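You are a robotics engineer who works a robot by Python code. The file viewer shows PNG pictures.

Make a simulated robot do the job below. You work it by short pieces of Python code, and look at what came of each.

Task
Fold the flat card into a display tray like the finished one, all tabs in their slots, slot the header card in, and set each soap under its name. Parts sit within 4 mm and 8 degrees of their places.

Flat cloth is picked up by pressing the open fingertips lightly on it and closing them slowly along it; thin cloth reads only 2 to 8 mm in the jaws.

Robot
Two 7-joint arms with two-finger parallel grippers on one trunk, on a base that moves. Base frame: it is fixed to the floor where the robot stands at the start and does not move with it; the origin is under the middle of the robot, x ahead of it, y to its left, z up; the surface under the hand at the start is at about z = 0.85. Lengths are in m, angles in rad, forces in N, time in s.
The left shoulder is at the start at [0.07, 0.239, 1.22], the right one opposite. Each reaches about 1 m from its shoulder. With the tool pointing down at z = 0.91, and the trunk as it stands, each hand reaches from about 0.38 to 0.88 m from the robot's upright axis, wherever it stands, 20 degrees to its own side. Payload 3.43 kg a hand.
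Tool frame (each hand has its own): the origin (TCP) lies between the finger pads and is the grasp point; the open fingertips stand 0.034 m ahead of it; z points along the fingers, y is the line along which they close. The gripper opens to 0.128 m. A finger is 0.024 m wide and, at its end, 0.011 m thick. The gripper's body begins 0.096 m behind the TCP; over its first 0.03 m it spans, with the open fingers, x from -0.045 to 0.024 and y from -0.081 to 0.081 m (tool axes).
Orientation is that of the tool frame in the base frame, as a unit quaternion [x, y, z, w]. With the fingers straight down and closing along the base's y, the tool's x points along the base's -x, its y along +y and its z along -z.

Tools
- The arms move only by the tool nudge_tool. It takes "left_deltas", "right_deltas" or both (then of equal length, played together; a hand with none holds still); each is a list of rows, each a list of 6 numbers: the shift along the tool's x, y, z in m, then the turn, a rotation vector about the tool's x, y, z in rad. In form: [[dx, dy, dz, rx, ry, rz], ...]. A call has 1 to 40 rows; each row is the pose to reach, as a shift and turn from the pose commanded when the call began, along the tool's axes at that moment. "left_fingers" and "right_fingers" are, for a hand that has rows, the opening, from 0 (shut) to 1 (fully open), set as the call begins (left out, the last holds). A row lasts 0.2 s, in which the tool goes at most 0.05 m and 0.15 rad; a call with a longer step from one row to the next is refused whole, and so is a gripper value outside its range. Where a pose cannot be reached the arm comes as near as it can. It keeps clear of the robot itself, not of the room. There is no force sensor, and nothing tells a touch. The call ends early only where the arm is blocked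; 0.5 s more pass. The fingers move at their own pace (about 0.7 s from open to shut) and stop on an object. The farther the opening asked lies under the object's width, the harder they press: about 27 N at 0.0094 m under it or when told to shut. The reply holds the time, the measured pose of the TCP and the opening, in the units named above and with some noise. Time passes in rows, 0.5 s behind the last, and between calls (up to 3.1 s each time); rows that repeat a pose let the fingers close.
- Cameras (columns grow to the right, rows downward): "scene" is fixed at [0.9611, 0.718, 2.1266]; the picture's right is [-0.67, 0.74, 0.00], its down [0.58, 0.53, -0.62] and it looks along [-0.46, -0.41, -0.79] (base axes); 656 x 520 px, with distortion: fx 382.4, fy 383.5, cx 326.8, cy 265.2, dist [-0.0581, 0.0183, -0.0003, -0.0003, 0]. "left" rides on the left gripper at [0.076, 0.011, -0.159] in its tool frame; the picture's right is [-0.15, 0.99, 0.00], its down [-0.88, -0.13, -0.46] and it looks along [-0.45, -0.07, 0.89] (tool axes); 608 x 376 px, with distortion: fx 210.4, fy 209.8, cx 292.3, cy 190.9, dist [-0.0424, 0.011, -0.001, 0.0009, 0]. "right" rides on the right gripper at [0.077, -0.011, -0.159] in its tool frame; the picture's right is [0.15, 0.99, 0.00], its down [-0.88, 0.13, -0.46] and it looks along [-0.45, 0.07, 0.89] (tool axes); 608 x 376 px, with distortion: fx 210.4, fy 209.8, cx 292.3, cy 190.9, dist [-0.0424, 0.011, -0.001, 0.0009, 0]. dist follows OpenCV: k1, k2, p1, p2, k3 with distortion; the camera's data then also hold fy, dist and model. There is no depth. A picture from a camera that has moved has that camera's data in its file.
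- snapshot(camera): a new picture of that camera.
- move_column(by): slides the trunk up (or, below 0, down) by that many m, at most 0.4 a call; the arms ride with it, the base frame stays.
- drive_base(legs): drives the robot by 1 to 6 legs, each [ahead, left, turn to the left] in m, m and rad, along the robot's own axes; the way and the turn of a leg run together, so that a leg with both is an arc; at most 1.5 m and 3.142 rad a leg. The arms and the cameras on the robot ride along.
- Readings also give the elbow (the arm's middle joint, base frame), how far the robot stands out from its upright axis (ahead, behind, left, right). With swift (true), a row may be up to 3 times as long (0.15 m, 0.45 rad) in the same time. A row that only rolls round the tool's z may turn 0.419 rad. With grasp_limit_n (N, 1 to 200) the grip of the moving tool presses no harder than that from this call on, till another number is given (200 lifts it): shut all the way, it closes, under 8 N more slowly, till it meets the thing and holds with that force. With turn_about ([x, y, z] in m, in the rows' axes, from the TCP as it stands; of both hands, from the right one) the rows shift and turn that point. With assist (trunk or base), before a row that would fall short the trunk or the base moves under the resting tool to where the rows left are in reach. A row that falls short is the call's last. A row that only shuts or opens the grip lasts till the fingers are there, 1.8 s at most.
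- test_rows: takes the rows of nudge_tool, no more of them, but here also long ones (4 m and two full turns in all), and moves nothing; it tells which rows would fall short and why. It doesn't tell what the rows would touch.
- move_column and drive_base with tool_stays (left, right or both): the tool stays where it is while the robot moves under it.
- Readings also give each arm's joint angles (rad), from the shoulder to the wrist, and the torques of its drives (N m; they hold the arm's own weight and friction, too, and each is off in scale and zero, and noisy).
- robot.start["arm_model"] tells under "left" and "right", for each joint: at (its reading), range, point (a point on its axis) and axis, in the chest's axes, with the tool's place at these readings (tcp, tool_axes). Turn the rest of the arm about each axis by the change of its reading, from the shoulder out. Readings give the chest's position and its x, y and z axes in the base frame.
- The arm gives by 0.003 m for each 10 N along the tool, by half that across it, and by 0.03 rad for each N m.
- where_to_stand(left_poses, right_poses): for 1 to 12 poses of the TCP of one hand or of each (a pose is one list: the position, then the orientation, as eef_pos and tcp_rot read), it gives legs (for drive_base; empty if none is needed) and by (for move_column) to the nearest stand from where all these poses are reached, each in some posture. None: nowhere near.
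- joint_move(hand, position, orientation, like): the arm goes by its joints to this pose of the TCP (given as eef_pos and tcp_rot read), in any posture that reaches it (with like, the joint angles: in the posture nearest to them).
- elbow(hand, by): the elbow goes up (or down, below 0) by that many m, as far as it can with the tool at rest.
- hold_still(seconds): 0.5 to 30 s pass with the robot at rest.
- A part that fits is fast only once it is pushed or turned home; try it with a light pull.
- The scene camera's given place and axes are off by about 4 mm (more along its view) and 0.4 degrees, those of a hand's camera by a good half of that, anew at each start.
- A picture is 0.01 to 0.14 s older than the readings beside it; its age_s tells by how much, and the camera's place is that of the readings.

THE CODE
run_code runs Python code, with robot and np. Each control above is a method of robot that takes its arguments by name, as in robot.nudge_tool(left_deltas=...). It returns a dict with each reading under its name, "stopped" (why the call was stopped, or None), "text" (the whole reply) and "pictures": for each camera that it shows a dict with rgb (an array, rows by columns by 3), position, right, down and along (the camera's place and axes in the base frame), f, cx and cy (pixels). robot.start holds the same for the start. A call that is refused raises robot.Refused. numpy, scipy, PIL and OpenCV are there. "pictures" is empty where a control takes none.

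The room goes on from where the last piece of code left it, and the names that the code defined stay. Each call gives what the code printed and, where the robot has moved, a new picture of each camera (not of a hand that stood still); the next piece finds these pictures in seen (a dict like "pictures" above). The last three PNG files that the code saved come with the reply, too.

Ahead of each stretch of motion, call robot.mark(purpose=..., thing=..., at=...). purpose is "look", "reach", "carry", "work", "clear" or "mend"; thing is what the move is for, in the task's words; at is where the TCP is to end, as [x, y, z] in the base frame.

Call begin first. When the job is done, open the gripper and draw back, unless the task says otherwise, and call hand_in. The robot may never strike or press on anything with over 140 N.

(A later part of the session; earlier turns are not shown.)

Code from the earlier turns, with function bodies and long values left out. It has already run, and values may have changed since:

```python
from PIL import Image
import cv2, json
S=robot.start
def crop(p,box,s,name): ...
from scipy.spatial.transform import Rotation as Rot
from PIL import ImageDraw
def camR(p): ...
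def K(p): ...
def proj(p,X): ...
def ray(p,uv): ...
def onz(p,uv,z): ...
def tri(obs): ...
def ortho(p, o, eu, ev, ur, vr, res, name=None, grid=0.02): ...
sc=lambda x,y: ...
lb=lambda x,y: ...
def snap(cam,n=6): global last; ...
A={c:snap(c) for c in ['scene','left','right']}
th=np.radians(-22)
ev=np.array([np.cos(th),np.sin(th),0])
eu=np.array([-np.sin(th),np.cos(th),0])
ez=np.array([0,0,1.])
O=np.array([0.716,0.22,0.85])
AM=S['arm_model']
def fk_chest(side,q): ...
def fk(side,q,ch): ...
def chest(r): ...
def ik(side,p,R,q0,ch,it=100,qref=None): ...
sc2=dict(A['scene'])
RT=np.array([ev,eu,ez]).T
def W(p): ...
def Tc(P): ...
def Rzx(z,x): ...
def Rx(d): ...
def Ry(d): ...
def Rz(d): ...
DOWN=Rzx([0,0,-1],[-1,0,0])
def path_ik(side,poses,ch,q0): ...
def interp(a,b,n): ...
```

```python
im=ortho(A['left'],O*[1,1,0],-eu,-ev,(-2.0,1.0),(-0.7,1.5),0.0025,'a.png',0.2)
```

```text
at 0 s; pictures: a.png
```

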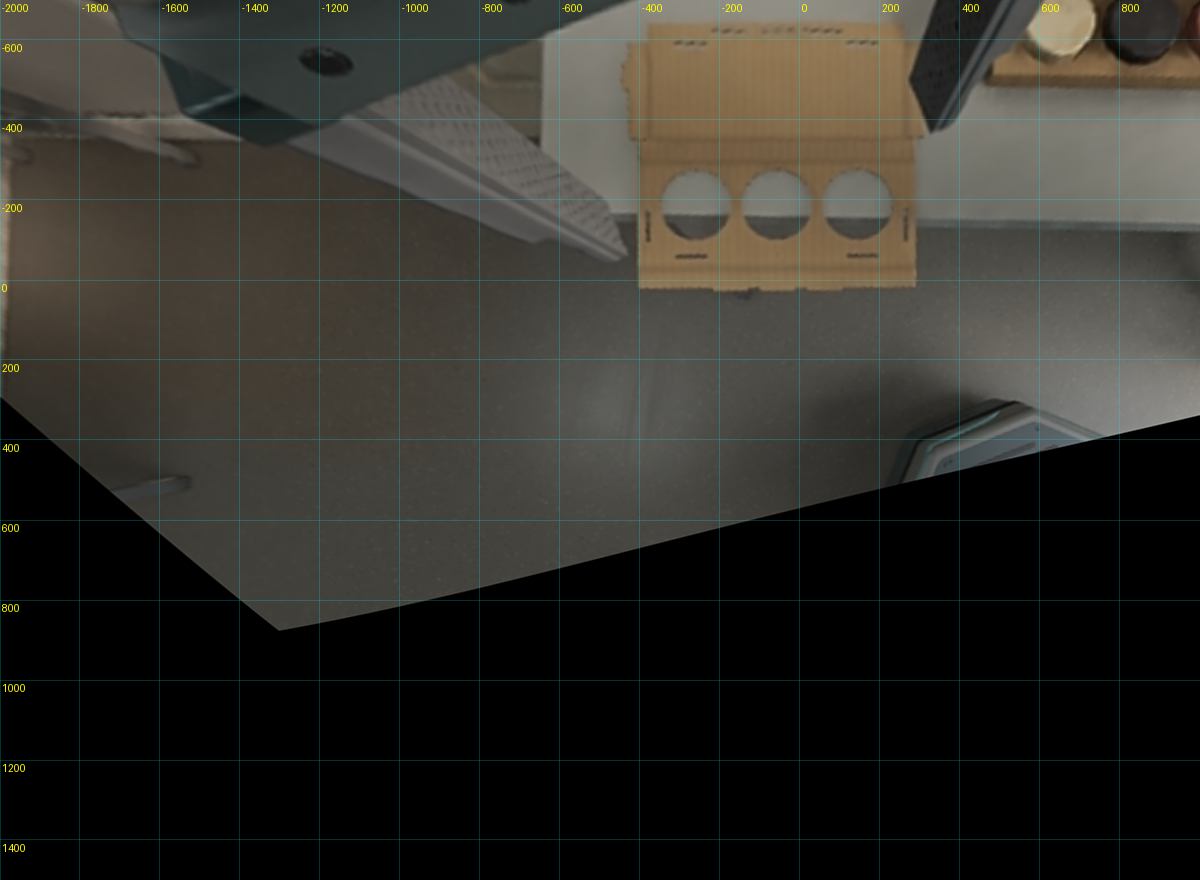

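```python
tgt=W([-0.58,0.04,0])[:2]-np.array([-0.0011,0.0025])
V=np.array([[np.sin(th)/th,-(1-np.cos(th))/th],[(1-np.cos(th))/th,np.sin(th)/th]])
al=np.linalg.solve(V,tgt); print(al)
robot.mark(purpose='reach',thing='flat card',at=[float(x) for x in W([-0.58+0.606,0.04+0.255,0.244])])
r=robot.drive_base(legs=[[float(al[0]),float(al[1]),float(th)]])
print(r['text'])
```

```text
[0.1013 0.5034]
clock: 3.2
left_eef_pos: [0.8498, 0.482, 1.0957]
left_tcp_rot: [0.193, 0.981, 0.0, -0.002]
left_width: 0.1281
left_joint angles: [1.567, 0.752, -1.253, 1.759, -1.515, 1.878, -2.128]
left_joint torques: [25.82, 0.14, 10.89, -0.06, 0.18, -0.26, -0.05]
left_elbow: [0.7601, 0.794, 1.2282]
right_eef_pos: [0.5858, 0.1328, 1.1131]
right_tcp_rot: [0.193, 0.981, 0.001, 0.0]
right_width: 0.1281
right_joint angles: [1.583, 0.668, -1.185, 2.101, -1.358, 1.902, -1.672]
right_joint torques: [22.64, -2.28, 9.84, -1.95, -0.05, 0.15, -0.11]
right_elbow: [0.4057, -0.1282, 1.2351]
trunk travel left (down, up): [-0.7, 0.24]
robot x, y, heading: [0.1927, 0.4778, -0.385]
stands out: [0.659, 0.299, 0.59, 0.562]
chest position: [0.1982, 0.4732, 1.219]
chest axes: [[0.9258, -0.378, -0.0037], [0.378, 0.9258, 0.0009], [0.0031, -0.0022, 1.0]]
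at 3 s; pictures: scene, right, left
```

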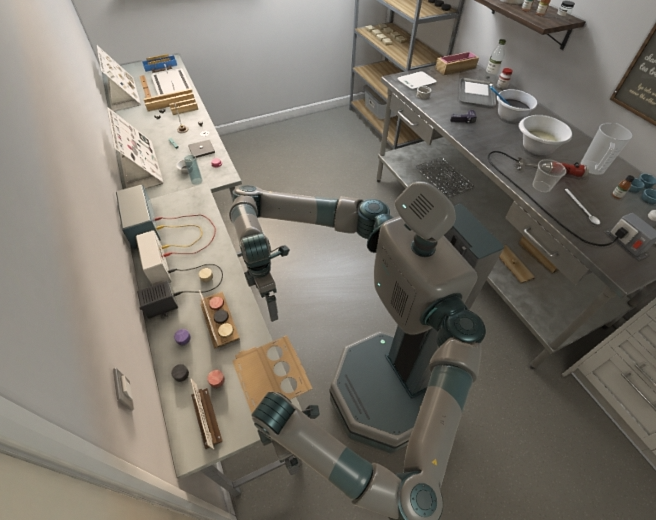

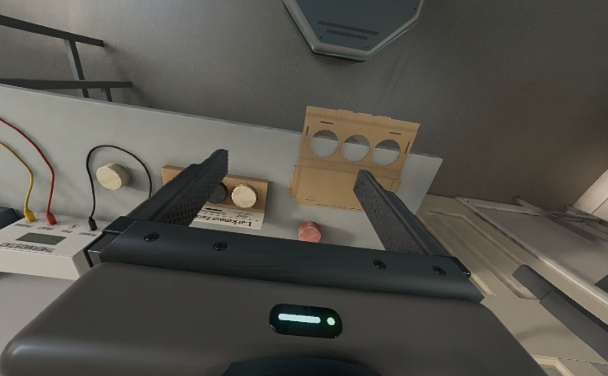

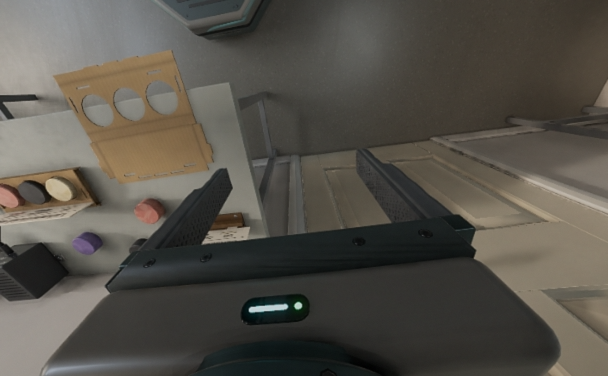

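```python
B={c:snap(c) for c in ['scene','left','right']}
st=r
ortho(B['left'],O,-eu,-ev,(-0.15,0.15),(-0.11,0.15),0.00025,'a.png',0.02)
ortho(B['right'],O,-eu,-ev,(-0.15,0.15),(-0.11,0.15),0.00025,'b.png',0.02)
crop(B['left'],(130,90,270,260),7,'c.png')
```

```text
at 3 s; pictures: a.png, b.png, c.png
```

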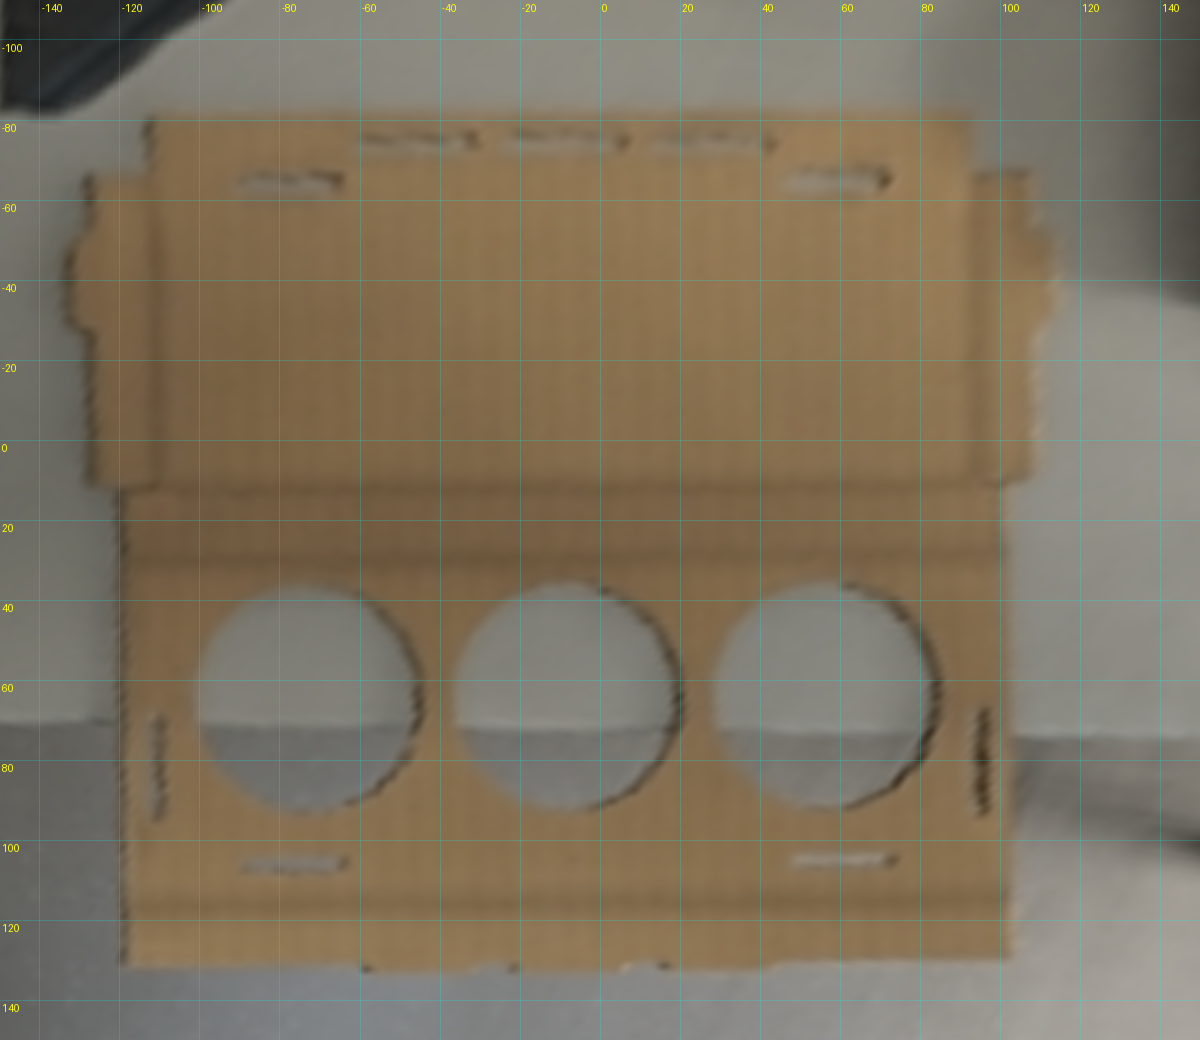

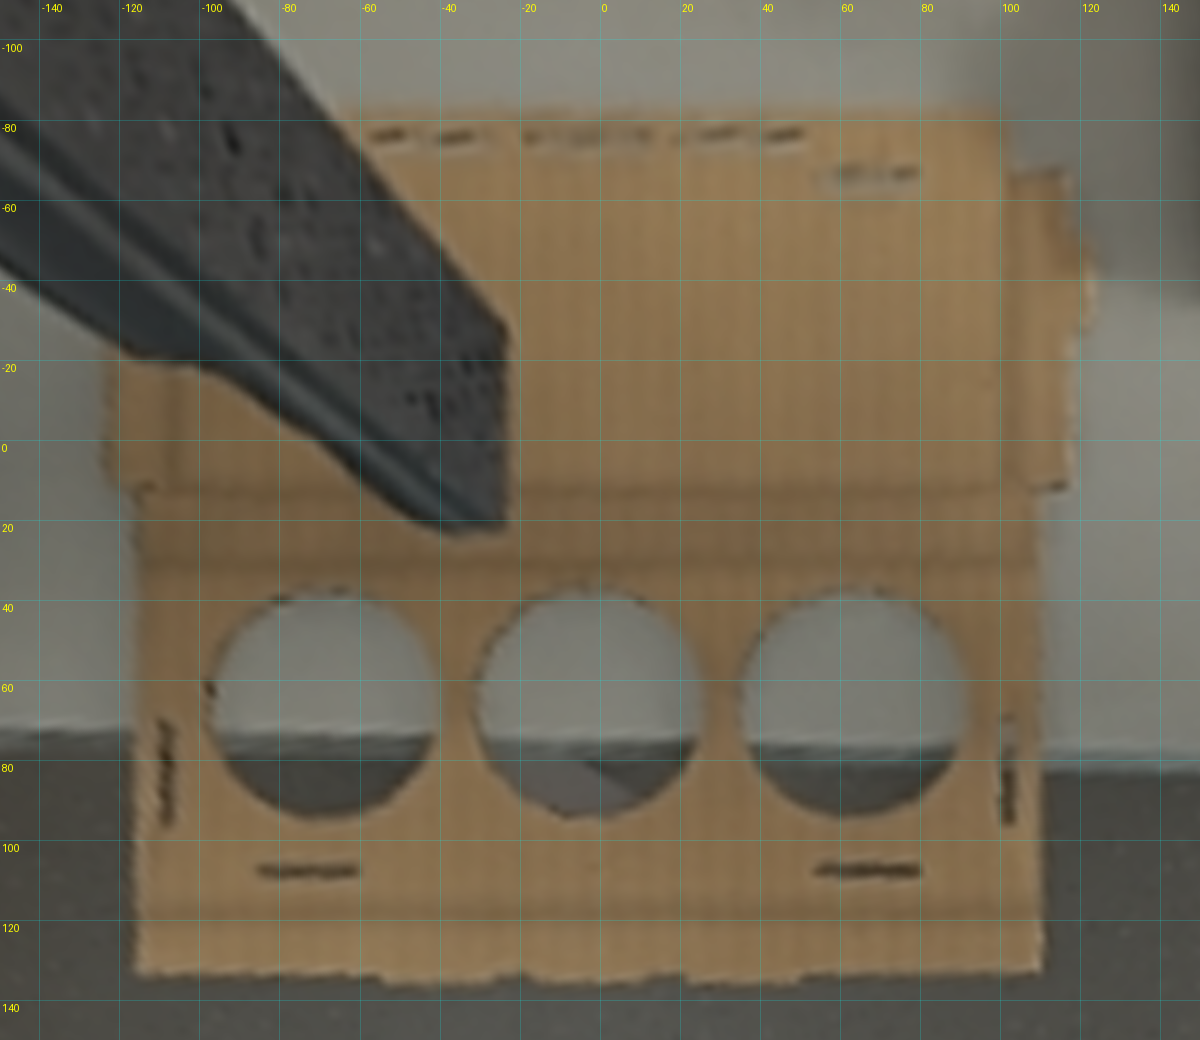

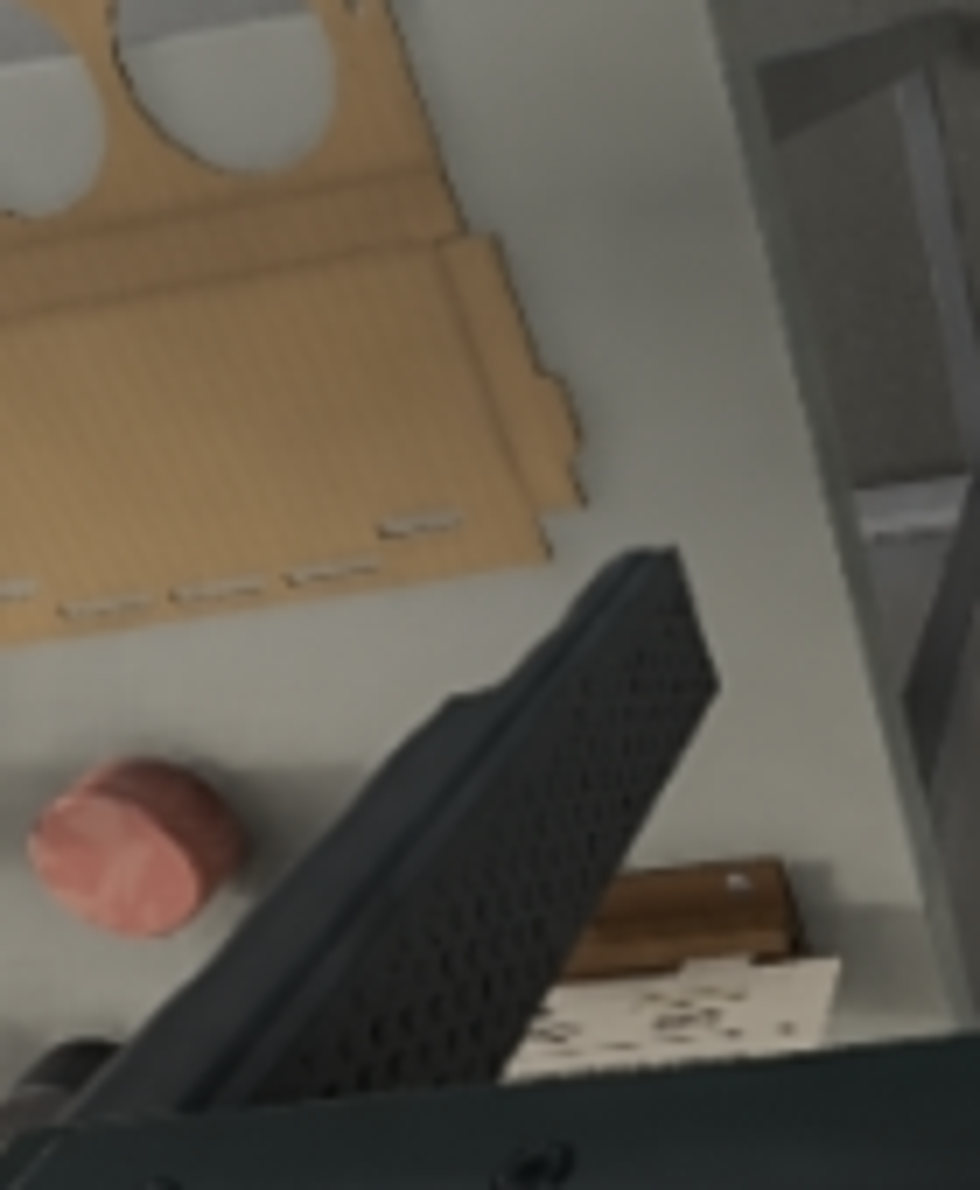

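```python
def rpose(r,s): return np.array(r[s+'_eef_pos']),Rot.from_quat(r[s+'_tcp_rot']).as_matrix()
MOUNT={}
mobs={'left':[],'right':[]}
def addmount(r,pics):
    for s in mobs:
        if s in pics:
            p,R=rpose(r,s); c=pics[s]
            mobs[s].append((R.T@(c['position']-p),R.T@camR(c).T))
    for s in mobs:
        MOUNT[s]=(np.mean([m[0] for m in mobs[s]],0),Rot.from_matrix([m[1] for m in mobs[s]]).mean().as_matrix())
addmount(S,S['pictures']); print(list(r['pictures']))
addmount(r,B)
print(mobs)
def tool_from_pic(s,c):
    t,M=MOUNT[s]; R=camR(c).T@M.T
    R=Rot.from_matrix(R).as_matrix()
    return c['position']-R@t,R
for i in range(5):
    c=robot.snapshot(camera='left')['pictures']['left']; print(c['position'],c['along'])
```

```text
[]
{'left': [(array([ 0.0766,  0.0116, -0.1586]), array([[-0.1466, -0.8803, -0.4512],
       [ 0.9892, -0.1303, -0.067 ],
       [ 0.0002, -0.4562,  0.8899]])), (array([ 0.0746,  0.0132, -0.1581]), array([[-0.1442, -0.8799, -0.4527],
       [ 0.9895, -0.1297, -0.0632],
       [-0.0031, -0.4571,  0.8894]]))], 'right': [(array([ 0.0775, -0.01  , -0.1595]), array([[ 0.146 , -0.8795, -0.4529],
       [ 0.9893,  0.1309,  0.0647],
       [ 0.0024, -0.4574,  0.8892]])), (array([ 0.0758, -0.0122, -0.1607]), array([[ 0.1472, -0.8805, -0.4507],
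       [ 0.9891,  0.1321,  0.065 ],
       [ 0.0023, -0.4553,  0.8903]]))]}
[0.7864 0.5223 1.2541] [ 0.3916 -0.2293 -0.8911]
[0.7864 0.5223 1.2541] [ 0.3916 -0.2293 -0.8911]
[0.7864 0.5223 1.2541] [ 0.3916 -0.2293 -0.8911]
[0.7864 0.5223 1.2541] [ 0.3916 -0.2293 -0.8911]
[0.7864 0.5223 1.2541] [ 0.3916 -0.2293 -0.8911]
at 3 s; pictures: none, as the robot has not moved
```

```python
def mountR(sg):
    ya=np.radians(8.42)*sg; ti=np.radians(27.17)
    right=np.array([-np.sin(ya),np.cos(ya),0]); al=np.array([-np.sin(ti)*np.cos(ya),-np.sin(ti)*np.sin(ya),np.cos(ti)])
    return np.array([right,np.cross(al,right),al]).T
MOUNT={'left':(np.array([0.0764,0.0113,-0.159]),mountR(1)),'right':(np.array([0.0766,-0.0113,-0.159]),mountR(-1))}
def toT(pR): return Tc(pR[0]),RT.T@pR[1]
CMD={}
for s in ['left','right']:
    a=toT(rpose(r,s)); b=toT(tool_from_pic(s,B[s])); print(s,a[0],b[0])
    CMD[s]=((a[0]+b[0])/2,Rot.from_matrix([a[1],b[1]]).mean().as_matrix()); print(Rot.from_matrix(CMD[s][1]@DOWN.T).as_rotvec())
TIP=0.034
def tip(p,R,y=0,x=0): # TCP pose from a fingertip point given in tool axes
    return np.array(p,float)-R@np.array([x,y,TIP]),R
def resample(start,way,vmax=0.03,wmax=0.10,n=None,ease=True):
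    # smooth path through waypoints, returns poses
    pts=[start]+list(way); L=[0]
    for a,b in zip(pts[:-1],pts[1:]):
        L.append(L[-1]+max(np.linalg.norm(np.array(b[0])-a[0])/vmax,Rot.from_matrix(b[1]@a[1].T).magnitude()/wmax,1e-6))
    if n is None: n=int(np.ceil(L[-1]*(1.25 if ease else 1)))+(1 if ease else 0)
    n=max(n,1); t=np.linspace(0,1,n+1)[1:]
    if ease:
        a=0.2; t=np.where(t<a,t*t/(2*a*(1-a)),np.where(t>1-a,1-(1-t)**2/(2*a*(1-a)),(t-a/2)/(1-a)))
    out=[]
    for x in t*L[-1]:
        i=min(np.searchsorted(L,x,side='right')-1,len(pts)-2); f=(x-L[i])/(L[i+1]-L[i])
        a,b=pts[i],pts[i+1]
        out.append((np.array(a[0])+f*(np.array(b[0])-a[0]),Rot.from_rotvec(f*Rot.from_matrix(b[1]@a[1].T).as_rotvec()).as_matrix()@a[1]))
    return out
def rows(s,poses):
    p0,R0=CMD[s]; out=[]; prev=np.zeros(3)
    for p,R in poses:
        rv=Rot.from_matrix(R0.T@R).as_rotvec(); n=np.linalg.norm(rv)
        if n>1e-6:
            alt=rv*(1-2*np.pi/n)
            if np.linalg.norm(alt-prev)<np.linalg.norm(rv-prev): rv=alt
        prev=rv
        out.append([float(x) for x in np.r_[R0.T@(np.array(p)-p0),rv]])
    return out
def plan(L=None,R=None,vmax=0.03,wmax=0.10,n=None,ease=True):
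    d={s:w for s,w in (('left',L),('right',R)) if w}
    if n is None: n=max(len(resample(CMD[s],w,vmax,wmax,None,ease)) for s,w in d.items())
    return {s:resample(CMD[s],w,vmax,wmax,n,ease) for s,w in d.items()}
def test(pl):
    print(robot.test_rows(**{s+'_deltas':rows(s,p) for s,p in pl.items()})['text'])
LOG=[]
def report(r):
    for s in ['left','right']:
        p,R=toT(rpose(r,s))
        print(s,'tcp',(p*1000).round(1),'tip',((p+R[:,2]*TIP)*1000).round(1),'err',((p-CMD[s][0])*1000).round(1),np.degrees(Rot.from_matrix(R@CMD[s][1].T).as_rotvec()).round(1),'w',r[s+'_width'])
        print('    q',r[s+'_joint angles'],'tau',r[s+'_joint torques'],'elb',Tc(r[s+'_elbow']).round(2))
    print('stopped',r['stopped'],'clock',r['clock'],'chest',Tc(r['chest position']))
def run(pl,lf=None,rf=None,quiet=False,**kw):
    global st
    a={s+'_deltas':rows(s,p) for s,p in pl.items()}
    if lf is not None: a['left_fingers']=float(min(1,lf/0.128))
    if rf is not None: a['right_fingers']=float(min(1,rf/0.128))
    st=robot.nudge_tool(**a,**kw)
    for s,p in pl.items(): CMD[s]=(np.array(p[-1][0],float),p[-1][1])
    LOG.append((dict(CMD),{k:v for k,v in st.items() if k!='pictures'}))
    if st['stopped']: print('!!!',st['text'])
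    if not quiet: report(st)
    return st
def mark(purpose,thing,p): robot.mark(purpose=purpose,thing=thing,at=[float(x) for x in W(p)])
# tilt so that the body leans to the left (+u) for d>0
def lean(d): return Rx(-d)@DOWN
print(lean(30))
pl=plan(L=[tip([0.038,0.06,0.06],lean(30))],R=[tip([0.038,-0.099,0.05],DOWN)])
print(len(pl['left'])); test(pl)
```

```text
left [0.0259 0.293  0.2457] [0.0279 0.2955 0.2449]
[ 0.0007  0.0034 -0.0034]
right [-0.0881 -0.1296  0.2631] [-0.0874 -0.1309  0.2647]
[ 0.0007  0.0009 -0.0042]
[[-1.     0.     0.   ]
 [ 0.     0.866 -0.5  ]
 [ 0.    -0.5   -0.866]]
13
every row is in reach
at 3 s; pictures: scene
```

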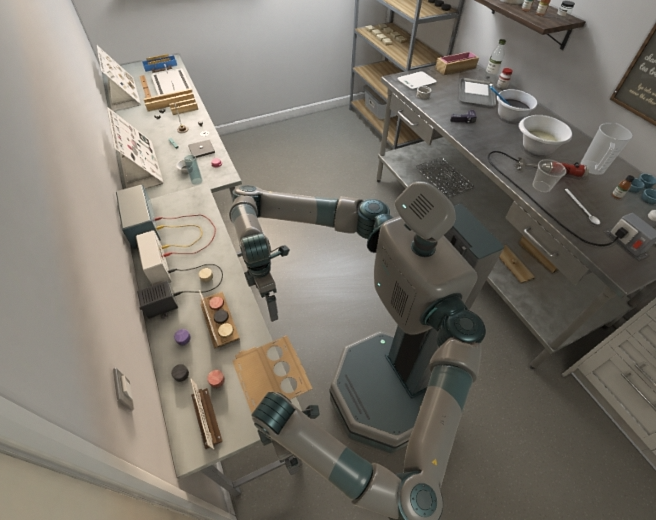

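```python
mark('reach','flat card',pl['right'][-1][0])
run(pl,lf=0.0,rf=0.058)
C1={c:snap(c,4) for c in ['left','right']}
for s in C1: print(toT(tool_from_pic(s,C1[s]))[0], toT(tool_from_pic(s,st['pictures'][s]))[0] if s in st['pictures'] else None)
crop(C1['right'],(180,60,520,260),3.5,'a.png')
crop(C1['left'],(60,40,420,260),3.3,'b.png')
```

```text
left tcp [37.3 76.7 89.7] tip [37.4 59.6 60.3] err [-0.7 -0.3  0.3] [-0.2 -0.2 -0.1] w 0.0
    q [1.257, 0.559, -1.3, 1.723, -1.59, 1.236, -2.054] tau [28.37, 1.57, 11.94, 3.23, 0.58, -0.7, 0.03] elb [-0.14  0.48  0.26]
right tcp [ 38.2 -98.   84.7] tip [ 38.1 -98.   50.7] err [0.2 1.  0.7] [-0.   0.1 -0.3] w 0.0574
    q [1.436, 0.546, -1.496, 1.716, -1.684, 1.593, -1.979] tau [27.44, -0.01, 11.13, -0.23, 0.04, 0.26, -0.01] elb [-0.13 -0.39  0.32]
stopped None clock 7.0 chest [-0.5737  0.0422  0.3691]
[0.038  0.077  0.0898] None
[ 0.037  -0.0973  0.0854] None
at 7 s; pictures: scene, right, left, a.png, b.png
```

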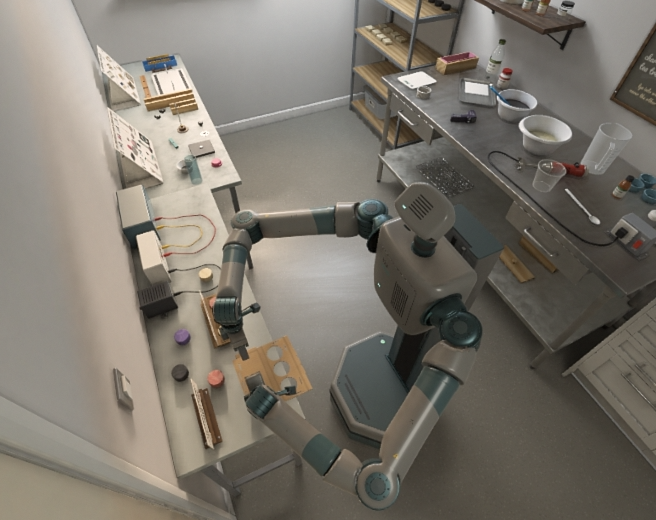

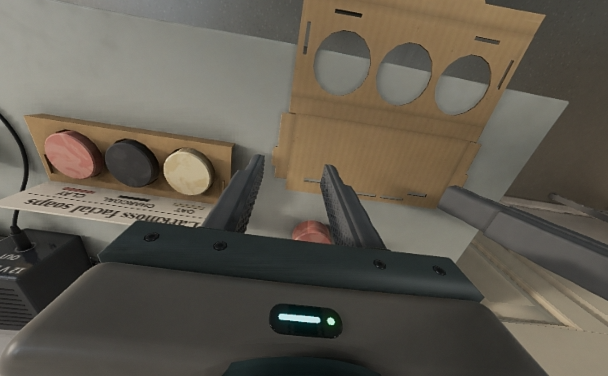

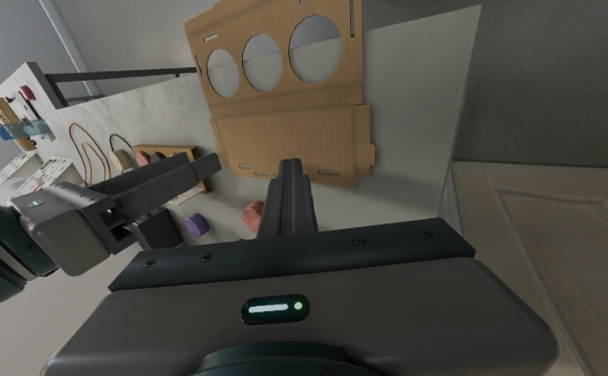

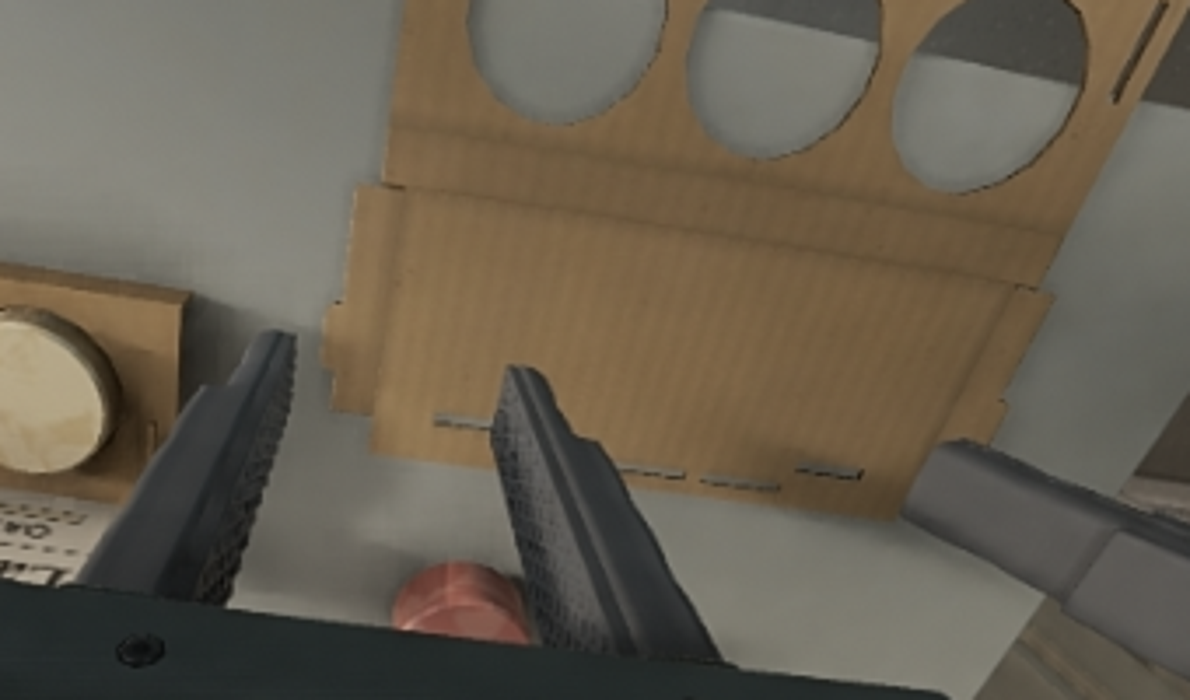

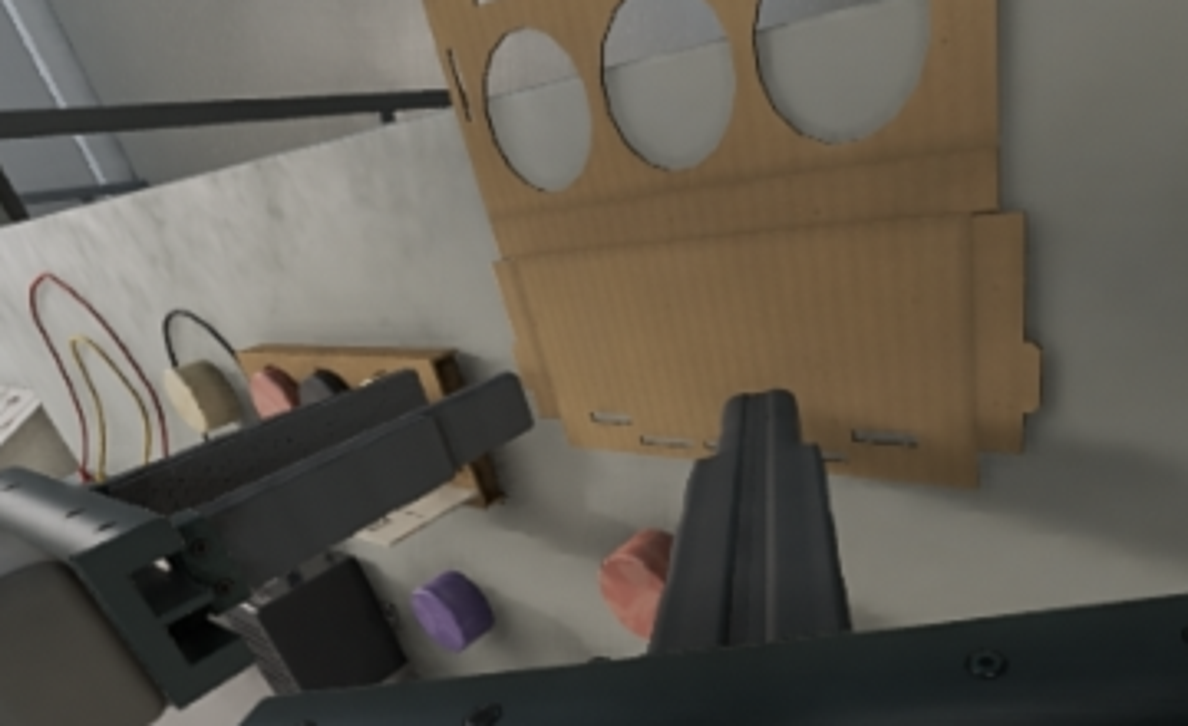

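```python
ortho(C1['left'],O,-eu,-ev,(-0.15,0.15),(-0.11,0.15),0.00025,'a.png',0.02)
ortho(C1['right'],O,-eu,-ev,(-0.15,0.15),(-0.11,0.15),0.00025,'b.png',0.02)
im=Image.fromarray(C1['right']['rgb']).crop((0,100,250,240)).rotate(180).resize((1250,700),Image.BICUBIC); im.save('c.png')
```

```text
at 7 s; pictures: a.png, b.png, c.png
```

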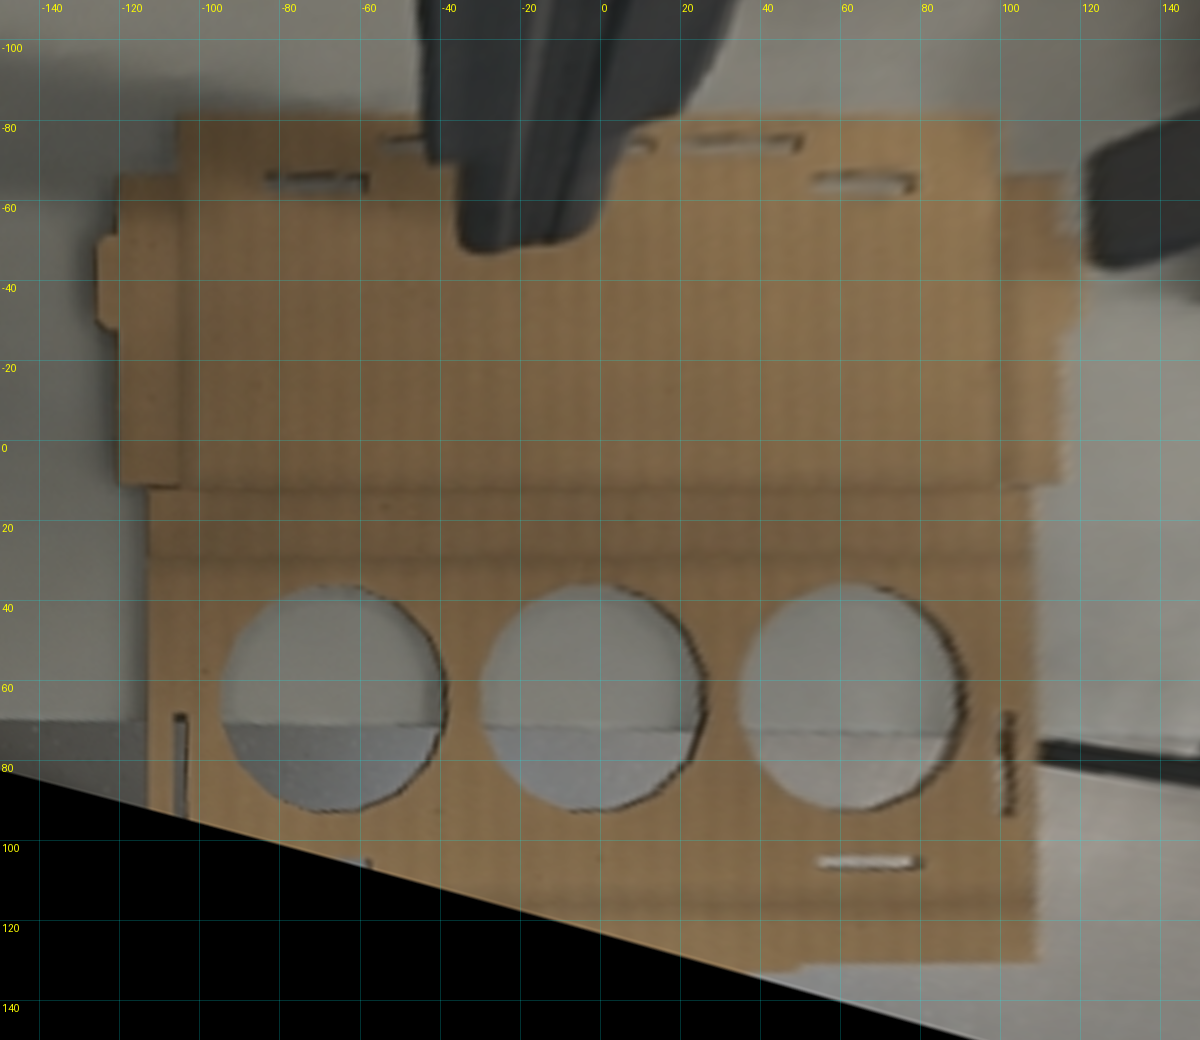

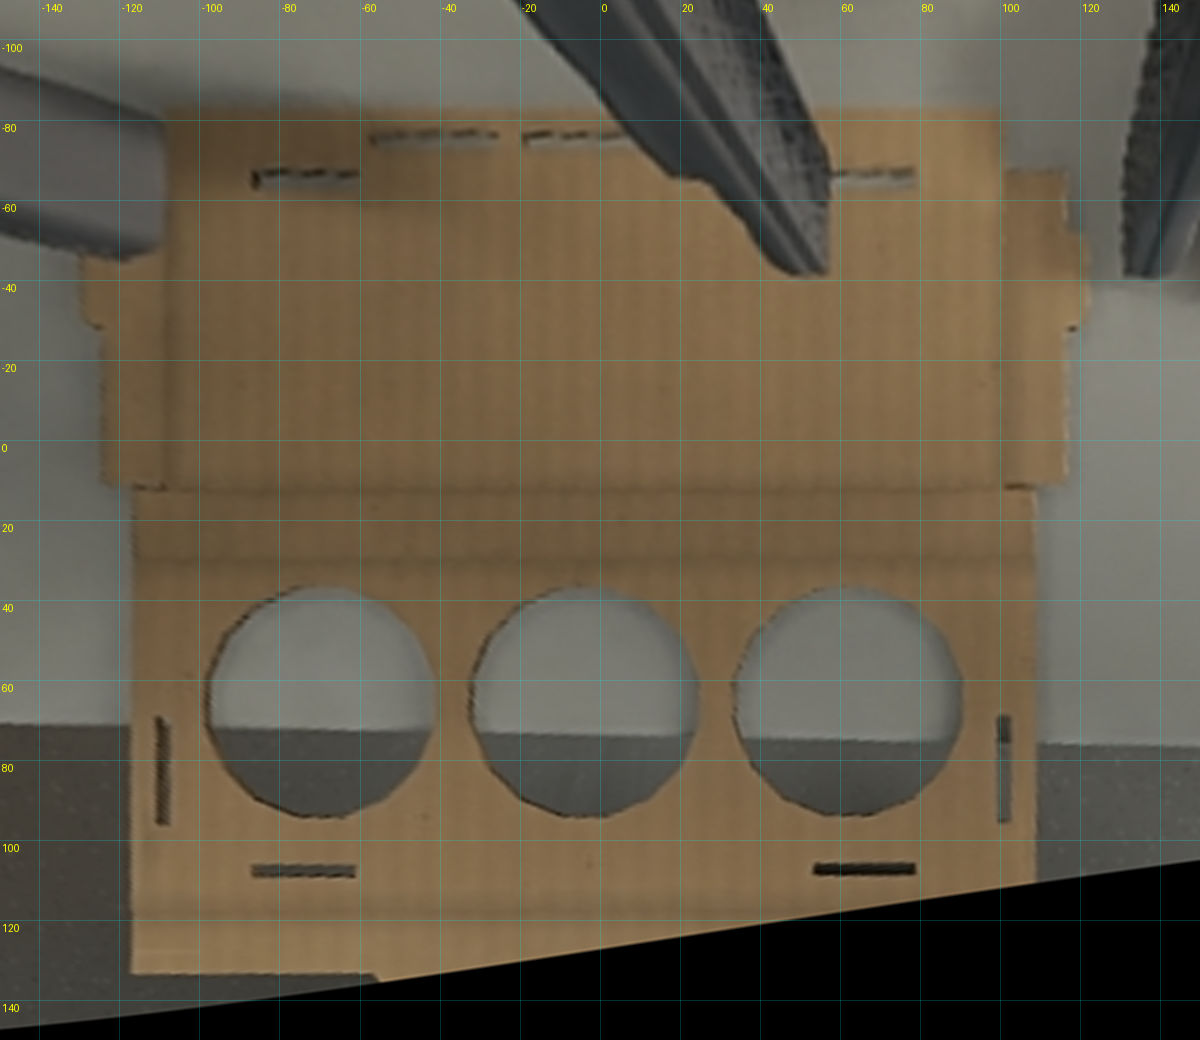

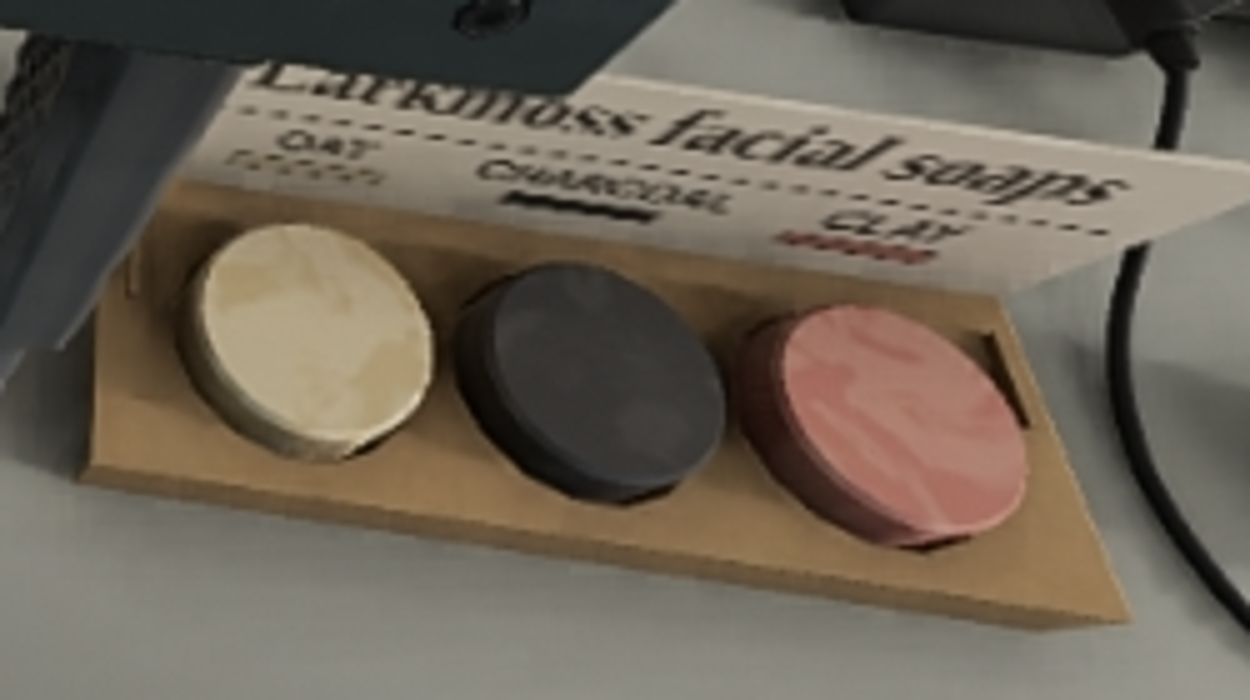

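```python
def projT(p,X): 
    X=np.atleast_2d(np.array(X,float)); return proj(p,O+X@RT.T)
def zoom(p,box,s,name=None,pts=None,lines=None,gain=1.0):
    x0,y0,x1,y1=box
    M=np.array([[s,0,(-x0+0.5)*s-0.5],[0,s,(-y0+0.5)*s-0.5]],float)
    im=cv2.warpAffine(np.clip(p['rgb']*gain,0,255).astype(np.uint8),M,(int((x1-x0)*s),int((y1-y0)*s)),flags=cv2.INTER_CUBIC)
    im=Image.fromarray(im); d=ImageDraw.Draw(im,'RGBA')
    f=lambda q:((q[0]-x0+0.5)*s-0.5,(q[1]-y0+0.5)*s-0.5)
    for x in range(int(np.ceil(x0/10)*10),x1,10): d.text((f((x,0))[0]-8,8),str(x),fill=(255,255,0,255)); d.line([(f((x,0))[0],0),(f((x,0))[0],7)],fill=(255,255,0,255))
    for y in range(int(np.ceil(y0/10)*10),y1,10): d.text((9,f((0,y))[1]-5),str(y),fill=(255,255,0,255)); d.line([(0,f((0,y))[1]),(7,f((0,y))[1])],fill=(255,255,0,255))
    if pts is not None:
        for q in pts:
            a,b=f(q); d.ellipse([a-2,b-2,a+2,b+2],outline=(255,0,0,255))
    if lines is not None:
        for l in lines: d.line([f(q) for q in l],fill=(0,255,255,170))
    if name: im.save(name)
    return im
def toolcam(s,p,M=None):
    t,R=M or MOUNT[s]; q=dict(p); q['position']=t; q['right'],q['down'],q['along']=R.T; return q
def padlines(w):
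    return [[[0.012,g*w/2,-0.03],[0.012,g*w/2,TIP],[-0.012,g*w/2,TIP],[-0.012,g*w/2,-0.03]] for g in (-1,1)]
def dens(l,n=8):
    l=np.array(l,float); return np.vstack([a+(b-a)*np.linspace(0,1,n)[:,None] for a,b in zip(l[:-1],l[1:])])
def sheet(ims,name,cols=2):
    w=max(i.width for i in ims);h=max(i.height for i in ims); rws=(len(ims)+cols-1)//cols
    o=Image.new('RGB',(w*cols,h*rws))
    for k,i in enumerate(ims): o.paste(i,((k%cols)*w,(k//cols)*h))
    o.save(name)
for s,p,w,bxs,nm in [('left',B['left'],0.128,[(200,155,250,205),(345,138,395,188)],'a.png'),('right',B['right'],0.128,[(190,138,240,188),(345,158,395,208)],'b.png')]:
    c=toolcam(s,p); ls=[proj(c,dens(l)) for l in padlines(w)]
    print(s,[proj(c,l[1:3]).round(1).tolist() for l in padlines(w)])
    sheet([zoom(p,b,12,lines=ls,gain=1.6) for b in bxs],nm)
```

```text
left [[[226.1, 168.9], [232.8, 190.4]], [[357.7, 150.3], [357.9, 173.6]]]
right [[[227.0, 150.6], [226.8, 173.8]], [[358.5, 169.1], [351.9, 190.5]]]
at 7 s; pictures: a.png, b.png
```

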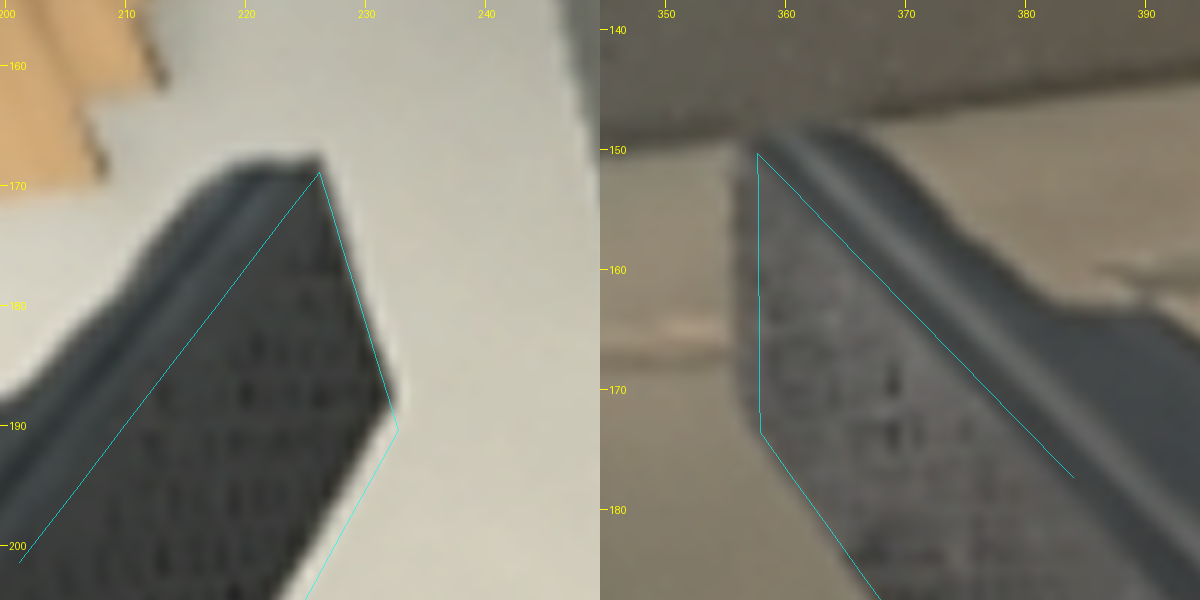

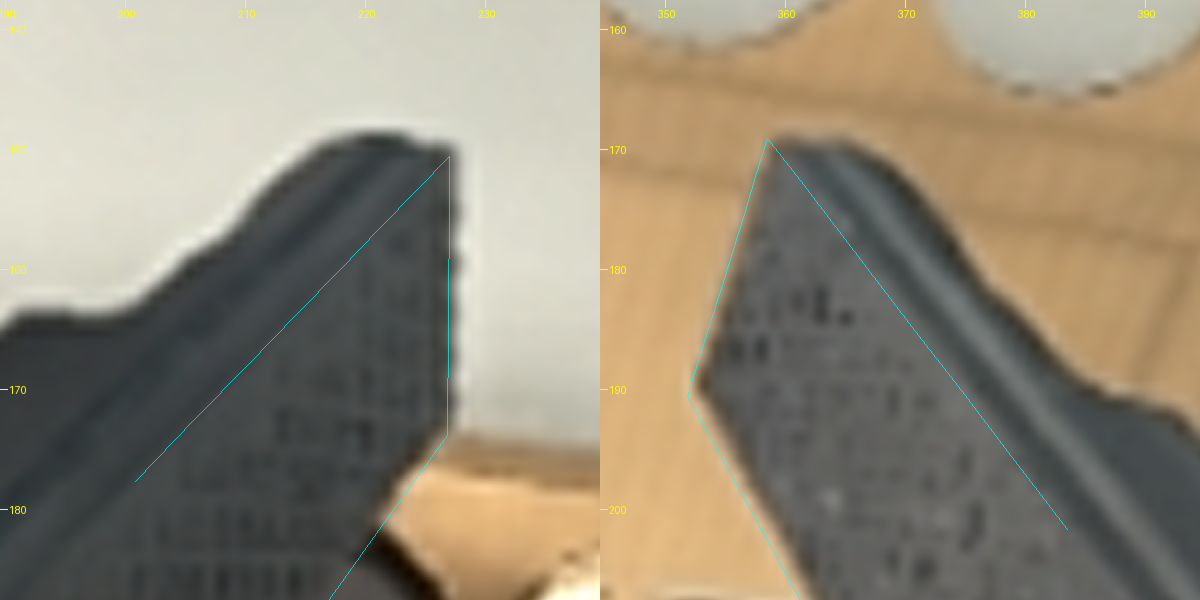

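```python
from scipy.optimize import least_squares
from scipy.ndimage import map_coordinates, gaussian_filter
# card model (mm) in card coords (b along v, a along u), segments with the card on the left of the direction
def seg_pts(p0,p1,nrm,step=4.0,m=2.0):
    p0=np.array(p0,float);p1=np.array(p1,float);L=np.linalg.norm(p1-p0)
    ts=np.arange(m,L-m+1e-6,step)/L
    return [(p0+(p1-p0)*t,np.array(nrm,float)) for t in ts]
DIM0=dict(hw=113.0,bw=104.6,fw=120.6,tw=126.0,br=95.5,fr=79.6,hb=-53.0,hp=65.8,hr=29.1,we=-120.9)
def card_edges(D):
    E=[]
    for g in (1,-1):
        E+=seg_pts((-120,g*D['hw']),(-2,g*D['hw']),(0,g))
        E+=seg_pts((2,g*D['fw']),(39,g*D['fw']),(0,g),3)+seg_pts((66,g*D['fw']),(79,g*D['fw']),(0,g),3)
        E+=seg_pts((43,g*D['tw']),(62,g*D['tw']),(0,g),3)
        E+=seg_pts((81,g*D['bw']),(95,g*D['bw']),(0,g),3)
        E+=seg_pts((D['fr'],g*106),(D['fr'],g*120),(1,0),3)
        E+=seg_pts((D['we'],g*56),(D['we'],g*112),(-1,0))
    E+=seg_pts((D['br'],-103),(D['br'],103),(1,0))
    for k in (-1,0,1):
        for a in np.radians(np.arange(0,360,9)):
            n=np.array([np.cos(a),np.sin(a)]); E.append((np.array([D['hb'],k*D['hp']])+D['hr']*n,-n))
    return np.array([e[0] for e in E])/1000,np.array([e[1] for e in E])
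def brown(p):
    f=p['rgb'].astype(float); return f[...,0]-f[...,2]
def card3(pose,xy):
    c,s_=np.cos(pose[2]),np.sin(pose[2])
    return np.c_[pose[0]+c*xy[:,0]-s_*xy[:,1],pose[1]+s_*xy[:,0]+c*xy[:,1],np.full(len(xy),pose[3])]
def find_edges(p,X,Xn,rad=4,img=None,minc=20):
    img=brown(p) if img is None else img
    uv=projT(p,X); n=projT(p,Xn)-uv; 
    tng=np.cross(Xn-X,[0,0,1.]); t=projT(p,X+tng)-uv; t/=np.linalg.norm(t,axis=1)[:,None]
    nn=np.c_[t[:,1],-t[:,0]]; nn*=np.sign((nn*n).sum(1))[:,None]
    ss=np.arange(-rad,rad+0.01,0.25); out=[]
    lum=p['rgb'].astype(float).mean(2)
    for i in range(len(uv)):
        if not(6<uv[i,0]<img.shape[1]-6 and 6<uv[i,1]<img.shape[0]-6): continue
        q=uv[i]+ss[:,None]*nn[i]
        v=np.mean([map_coordinates(img,[q[:,1]+k*t[i,1],q[:,0]+k*t[i,0]],order=1) for k in(-0.7,0,0.7)],0)
        hi=v[:4].mean(); lo=v[-4:].mean()
        if hi-lo<minc or hi<35: continue
        lo_l=map_coordinates(lum,[q[-3:,1],q[-3:,0]],order=1).mean()
        mid=(hi+lo)/2; j=np.where((v[:-1]>=mid)&(v[1:]<mid))[0]
        if len(j)!=1: continue
        j=j[0]; s0=ss[j]+0.25*(v[j]-mid)/(v[j]-v[j+1])
        out.append((i,*(uv[i]+s0*nn[i]),*nn[i]))
    return np.array(out)
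def campic(s,p,dm,dp=np.zeros(6),toolpose=None):
    tp,tR=toolpose if toolpose is not None else tool_from_pic(s,p)
    tp=tp+dp[:3]; tR=Rot.from_rotvec(dp[3:]).as_matrix()@tR
    t,M=MOUNT[s]; t=t+dm[:3]; M=Rot.from_rotvec(dm[3:]).as_matrix()@M
    q=dict(p); q['position']=tp+tR@t; q['right'],q['down'],q['along']=(tR@M).T
    return q
views=[('left',A['left'],0,(-0.016,0.001)),('right',A['right'],0,(-0.014,0.003)),('left',B['left'],1,(-0.0115,0.0085)),('right',B['right'],1,(-0.012,0.003)),('left',C1['left'],1,(-0.012,0.003)),('right',C1['right'],1,(-0.0123,0.004))]
xy,nn=card_edges(DIM0); OBS=[]
for s,p,g,c0 in views:
    pose=np.array([c0[0],c0[1],0.002,0.0])
    for rad in (5,3):
        e=find_edges(p,card3(pose,xy),card3(pose,xy+nn*0.001),rad); idx=e[:,0].astype(int)
        f=lambda x:((projT(p,card3(x,xy[idx]))-e[:,1:3])*e[:,3:5]).sum(1)
        o=least_squares(f,pose,loss='soft_l1',f_scale=0.3); pose=o.x
    print(s,len(e),pose,np.median(np.abs(o.fun))); OBS.append(e)
PAD={'left':[(226.3,167.2),(232.7,188.2),(355.7,149.3),(355.6,171.6)],'right':[(227.6,149.6),(227.5,172.5),(358.8,168.9),(352.3,189.5)]}
keys=list(DIM0)
def unpack(x): return {'left':x[0:6],'right':x[6:12]},x[12:16],x[16:19],x[19:19+len(keys)],x[19+len(keys):19+len(keys)+6*len(views)].reshape(-1,6),x[-1]
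def res(x):
    dm,pose,d0,dd,dp,pw=unpack(x); D={k:DIM0[k]+dd[i] for i,k in enumerate(keys)}; xy,_=card_edges(D); R=[]
    for k,(s,p,g,_) in enumerate(views):
        c=campic(s,p,dm[s],dp[k]); e=OBS[k]; ps=pose+(np.r_[d0,0] if g==0 else 0)
        r_=((projT(c,card3(ps,xy[e[:,0].astype(int)]))-e[:,1:3])*e[:,3:5]).sum(1)/0.8
        R.append(np.sign(r_)*np.sqrt(2*0.25*(np.sqrt(1+r_**2/0.25)-1))); R.append(dp[k]/np.r_[[0.0008]*3,[0.002]*3])
    for s in dm:
        c=campic(s,A[s],dm[s],toolpose=(np.zeros(3),np.eye(3)))
        X=[[pw,-0.064,TIP],[-pw,-0.064,TIP],[pw,0.064,TIP],[-pw,0.064,TIP]]
        R.append((proj(c,X)-PAD[s]).ravel()/0.4); R.append(dm[s]/np.r_[[0.0025]*3,[0.004]*3])
    R.append(d0/[0.005,0.005,0.005]); R.append(dd/3)
    return np.concatenate(R)
x0=np.r_[np.zeros(12),-0.012,0.004,0,0,np.zeros(3+len(keys)+6*len(views)),0.0115]
o=least_squares(res,x0,x_scale='jac',max_nfev=15)
DM,pose,d0,dd,dp,pw=unpack(o.x); DIM={k:round(DIM0[k]+dd[i],2) for i,k in enumerate(keys)}
print(DM,pose,d0,DIM,dp,pw,sep='\n'); print(np.sqrt(np.diag(np.linalg.inv(o.jac.T@o.jac)))[:16])
```

```text
left 304 [-0.0133  0.0017  0.0044 -0.0059] 0.18237291579238446
right 192 [-0.0127  0.0007  0.0032  0.0014] 0.2324783382689215
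left 317 [-0.0113  0.0035  0.0072 -0.0071] 0.1699541259739604
right 287 [-0.0127  0.0028  0.001   0.0005] 0.17745562139536705
left 271 [-0.0118 -0.0007  0.0026 -0.0039] 0.15556144141688194
right 268 [-0.0124  0.0041  0.0004 -0.0001] 0.17153950879291302
{'left': array([ 0.0003,  0.0018, -0.0041,  0.0034, -0.003 ,  0.0007]), 'right': array([-0.0005,  0.    , -0.0002,  0.003 , -0.0021, -0.0025])}
[-0.0111  0.0028  0.0039 -0.0012]
[-0.0008 -0.0005  0.0007]
{'hw': np.float64(113.34), 'bw': np.float64(104.93), 'fw': np.float64(120.78), 'tw': np.float64(126.09), 'br': np.float64(95.98), 'fr': np.float64(79.8), 'hb': np.float64(-53.33), 'hp': np.float64(66.06), 'hr': np.float64(28.8), 'we': np.float64(-121.23)}
[[ 0.0001 -0.0001  0.0005 -0.0001 -0.0006  0.0002]
 [-0.0001  0.0001 -0.     -0.0004  0.0003 -0.    ]
 [-0.0005 -0.0004  0.0003 -0.0011  0.001  -0.0013]
 [ 0.0003  0.0004 -0.0004  0.0003  0.0001  0.    ]
 [ 0.0002  0.0008 -0.0004  0.0005 -0.0005  0.0004]
 [-0.     -0.0008 -0.     -0.0009 -0.0007  0.0005]]
0.011723224210357734
[0.0005 0.0004 0.0005 0.0017 0.0019 0.0017 0.0005 0.0004 0.0005 0.0017 0.002  0.0017 0.0016 0.0005 0.0017 0.0009]
at 7 s; pictures: none, as the robot has not moved
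```

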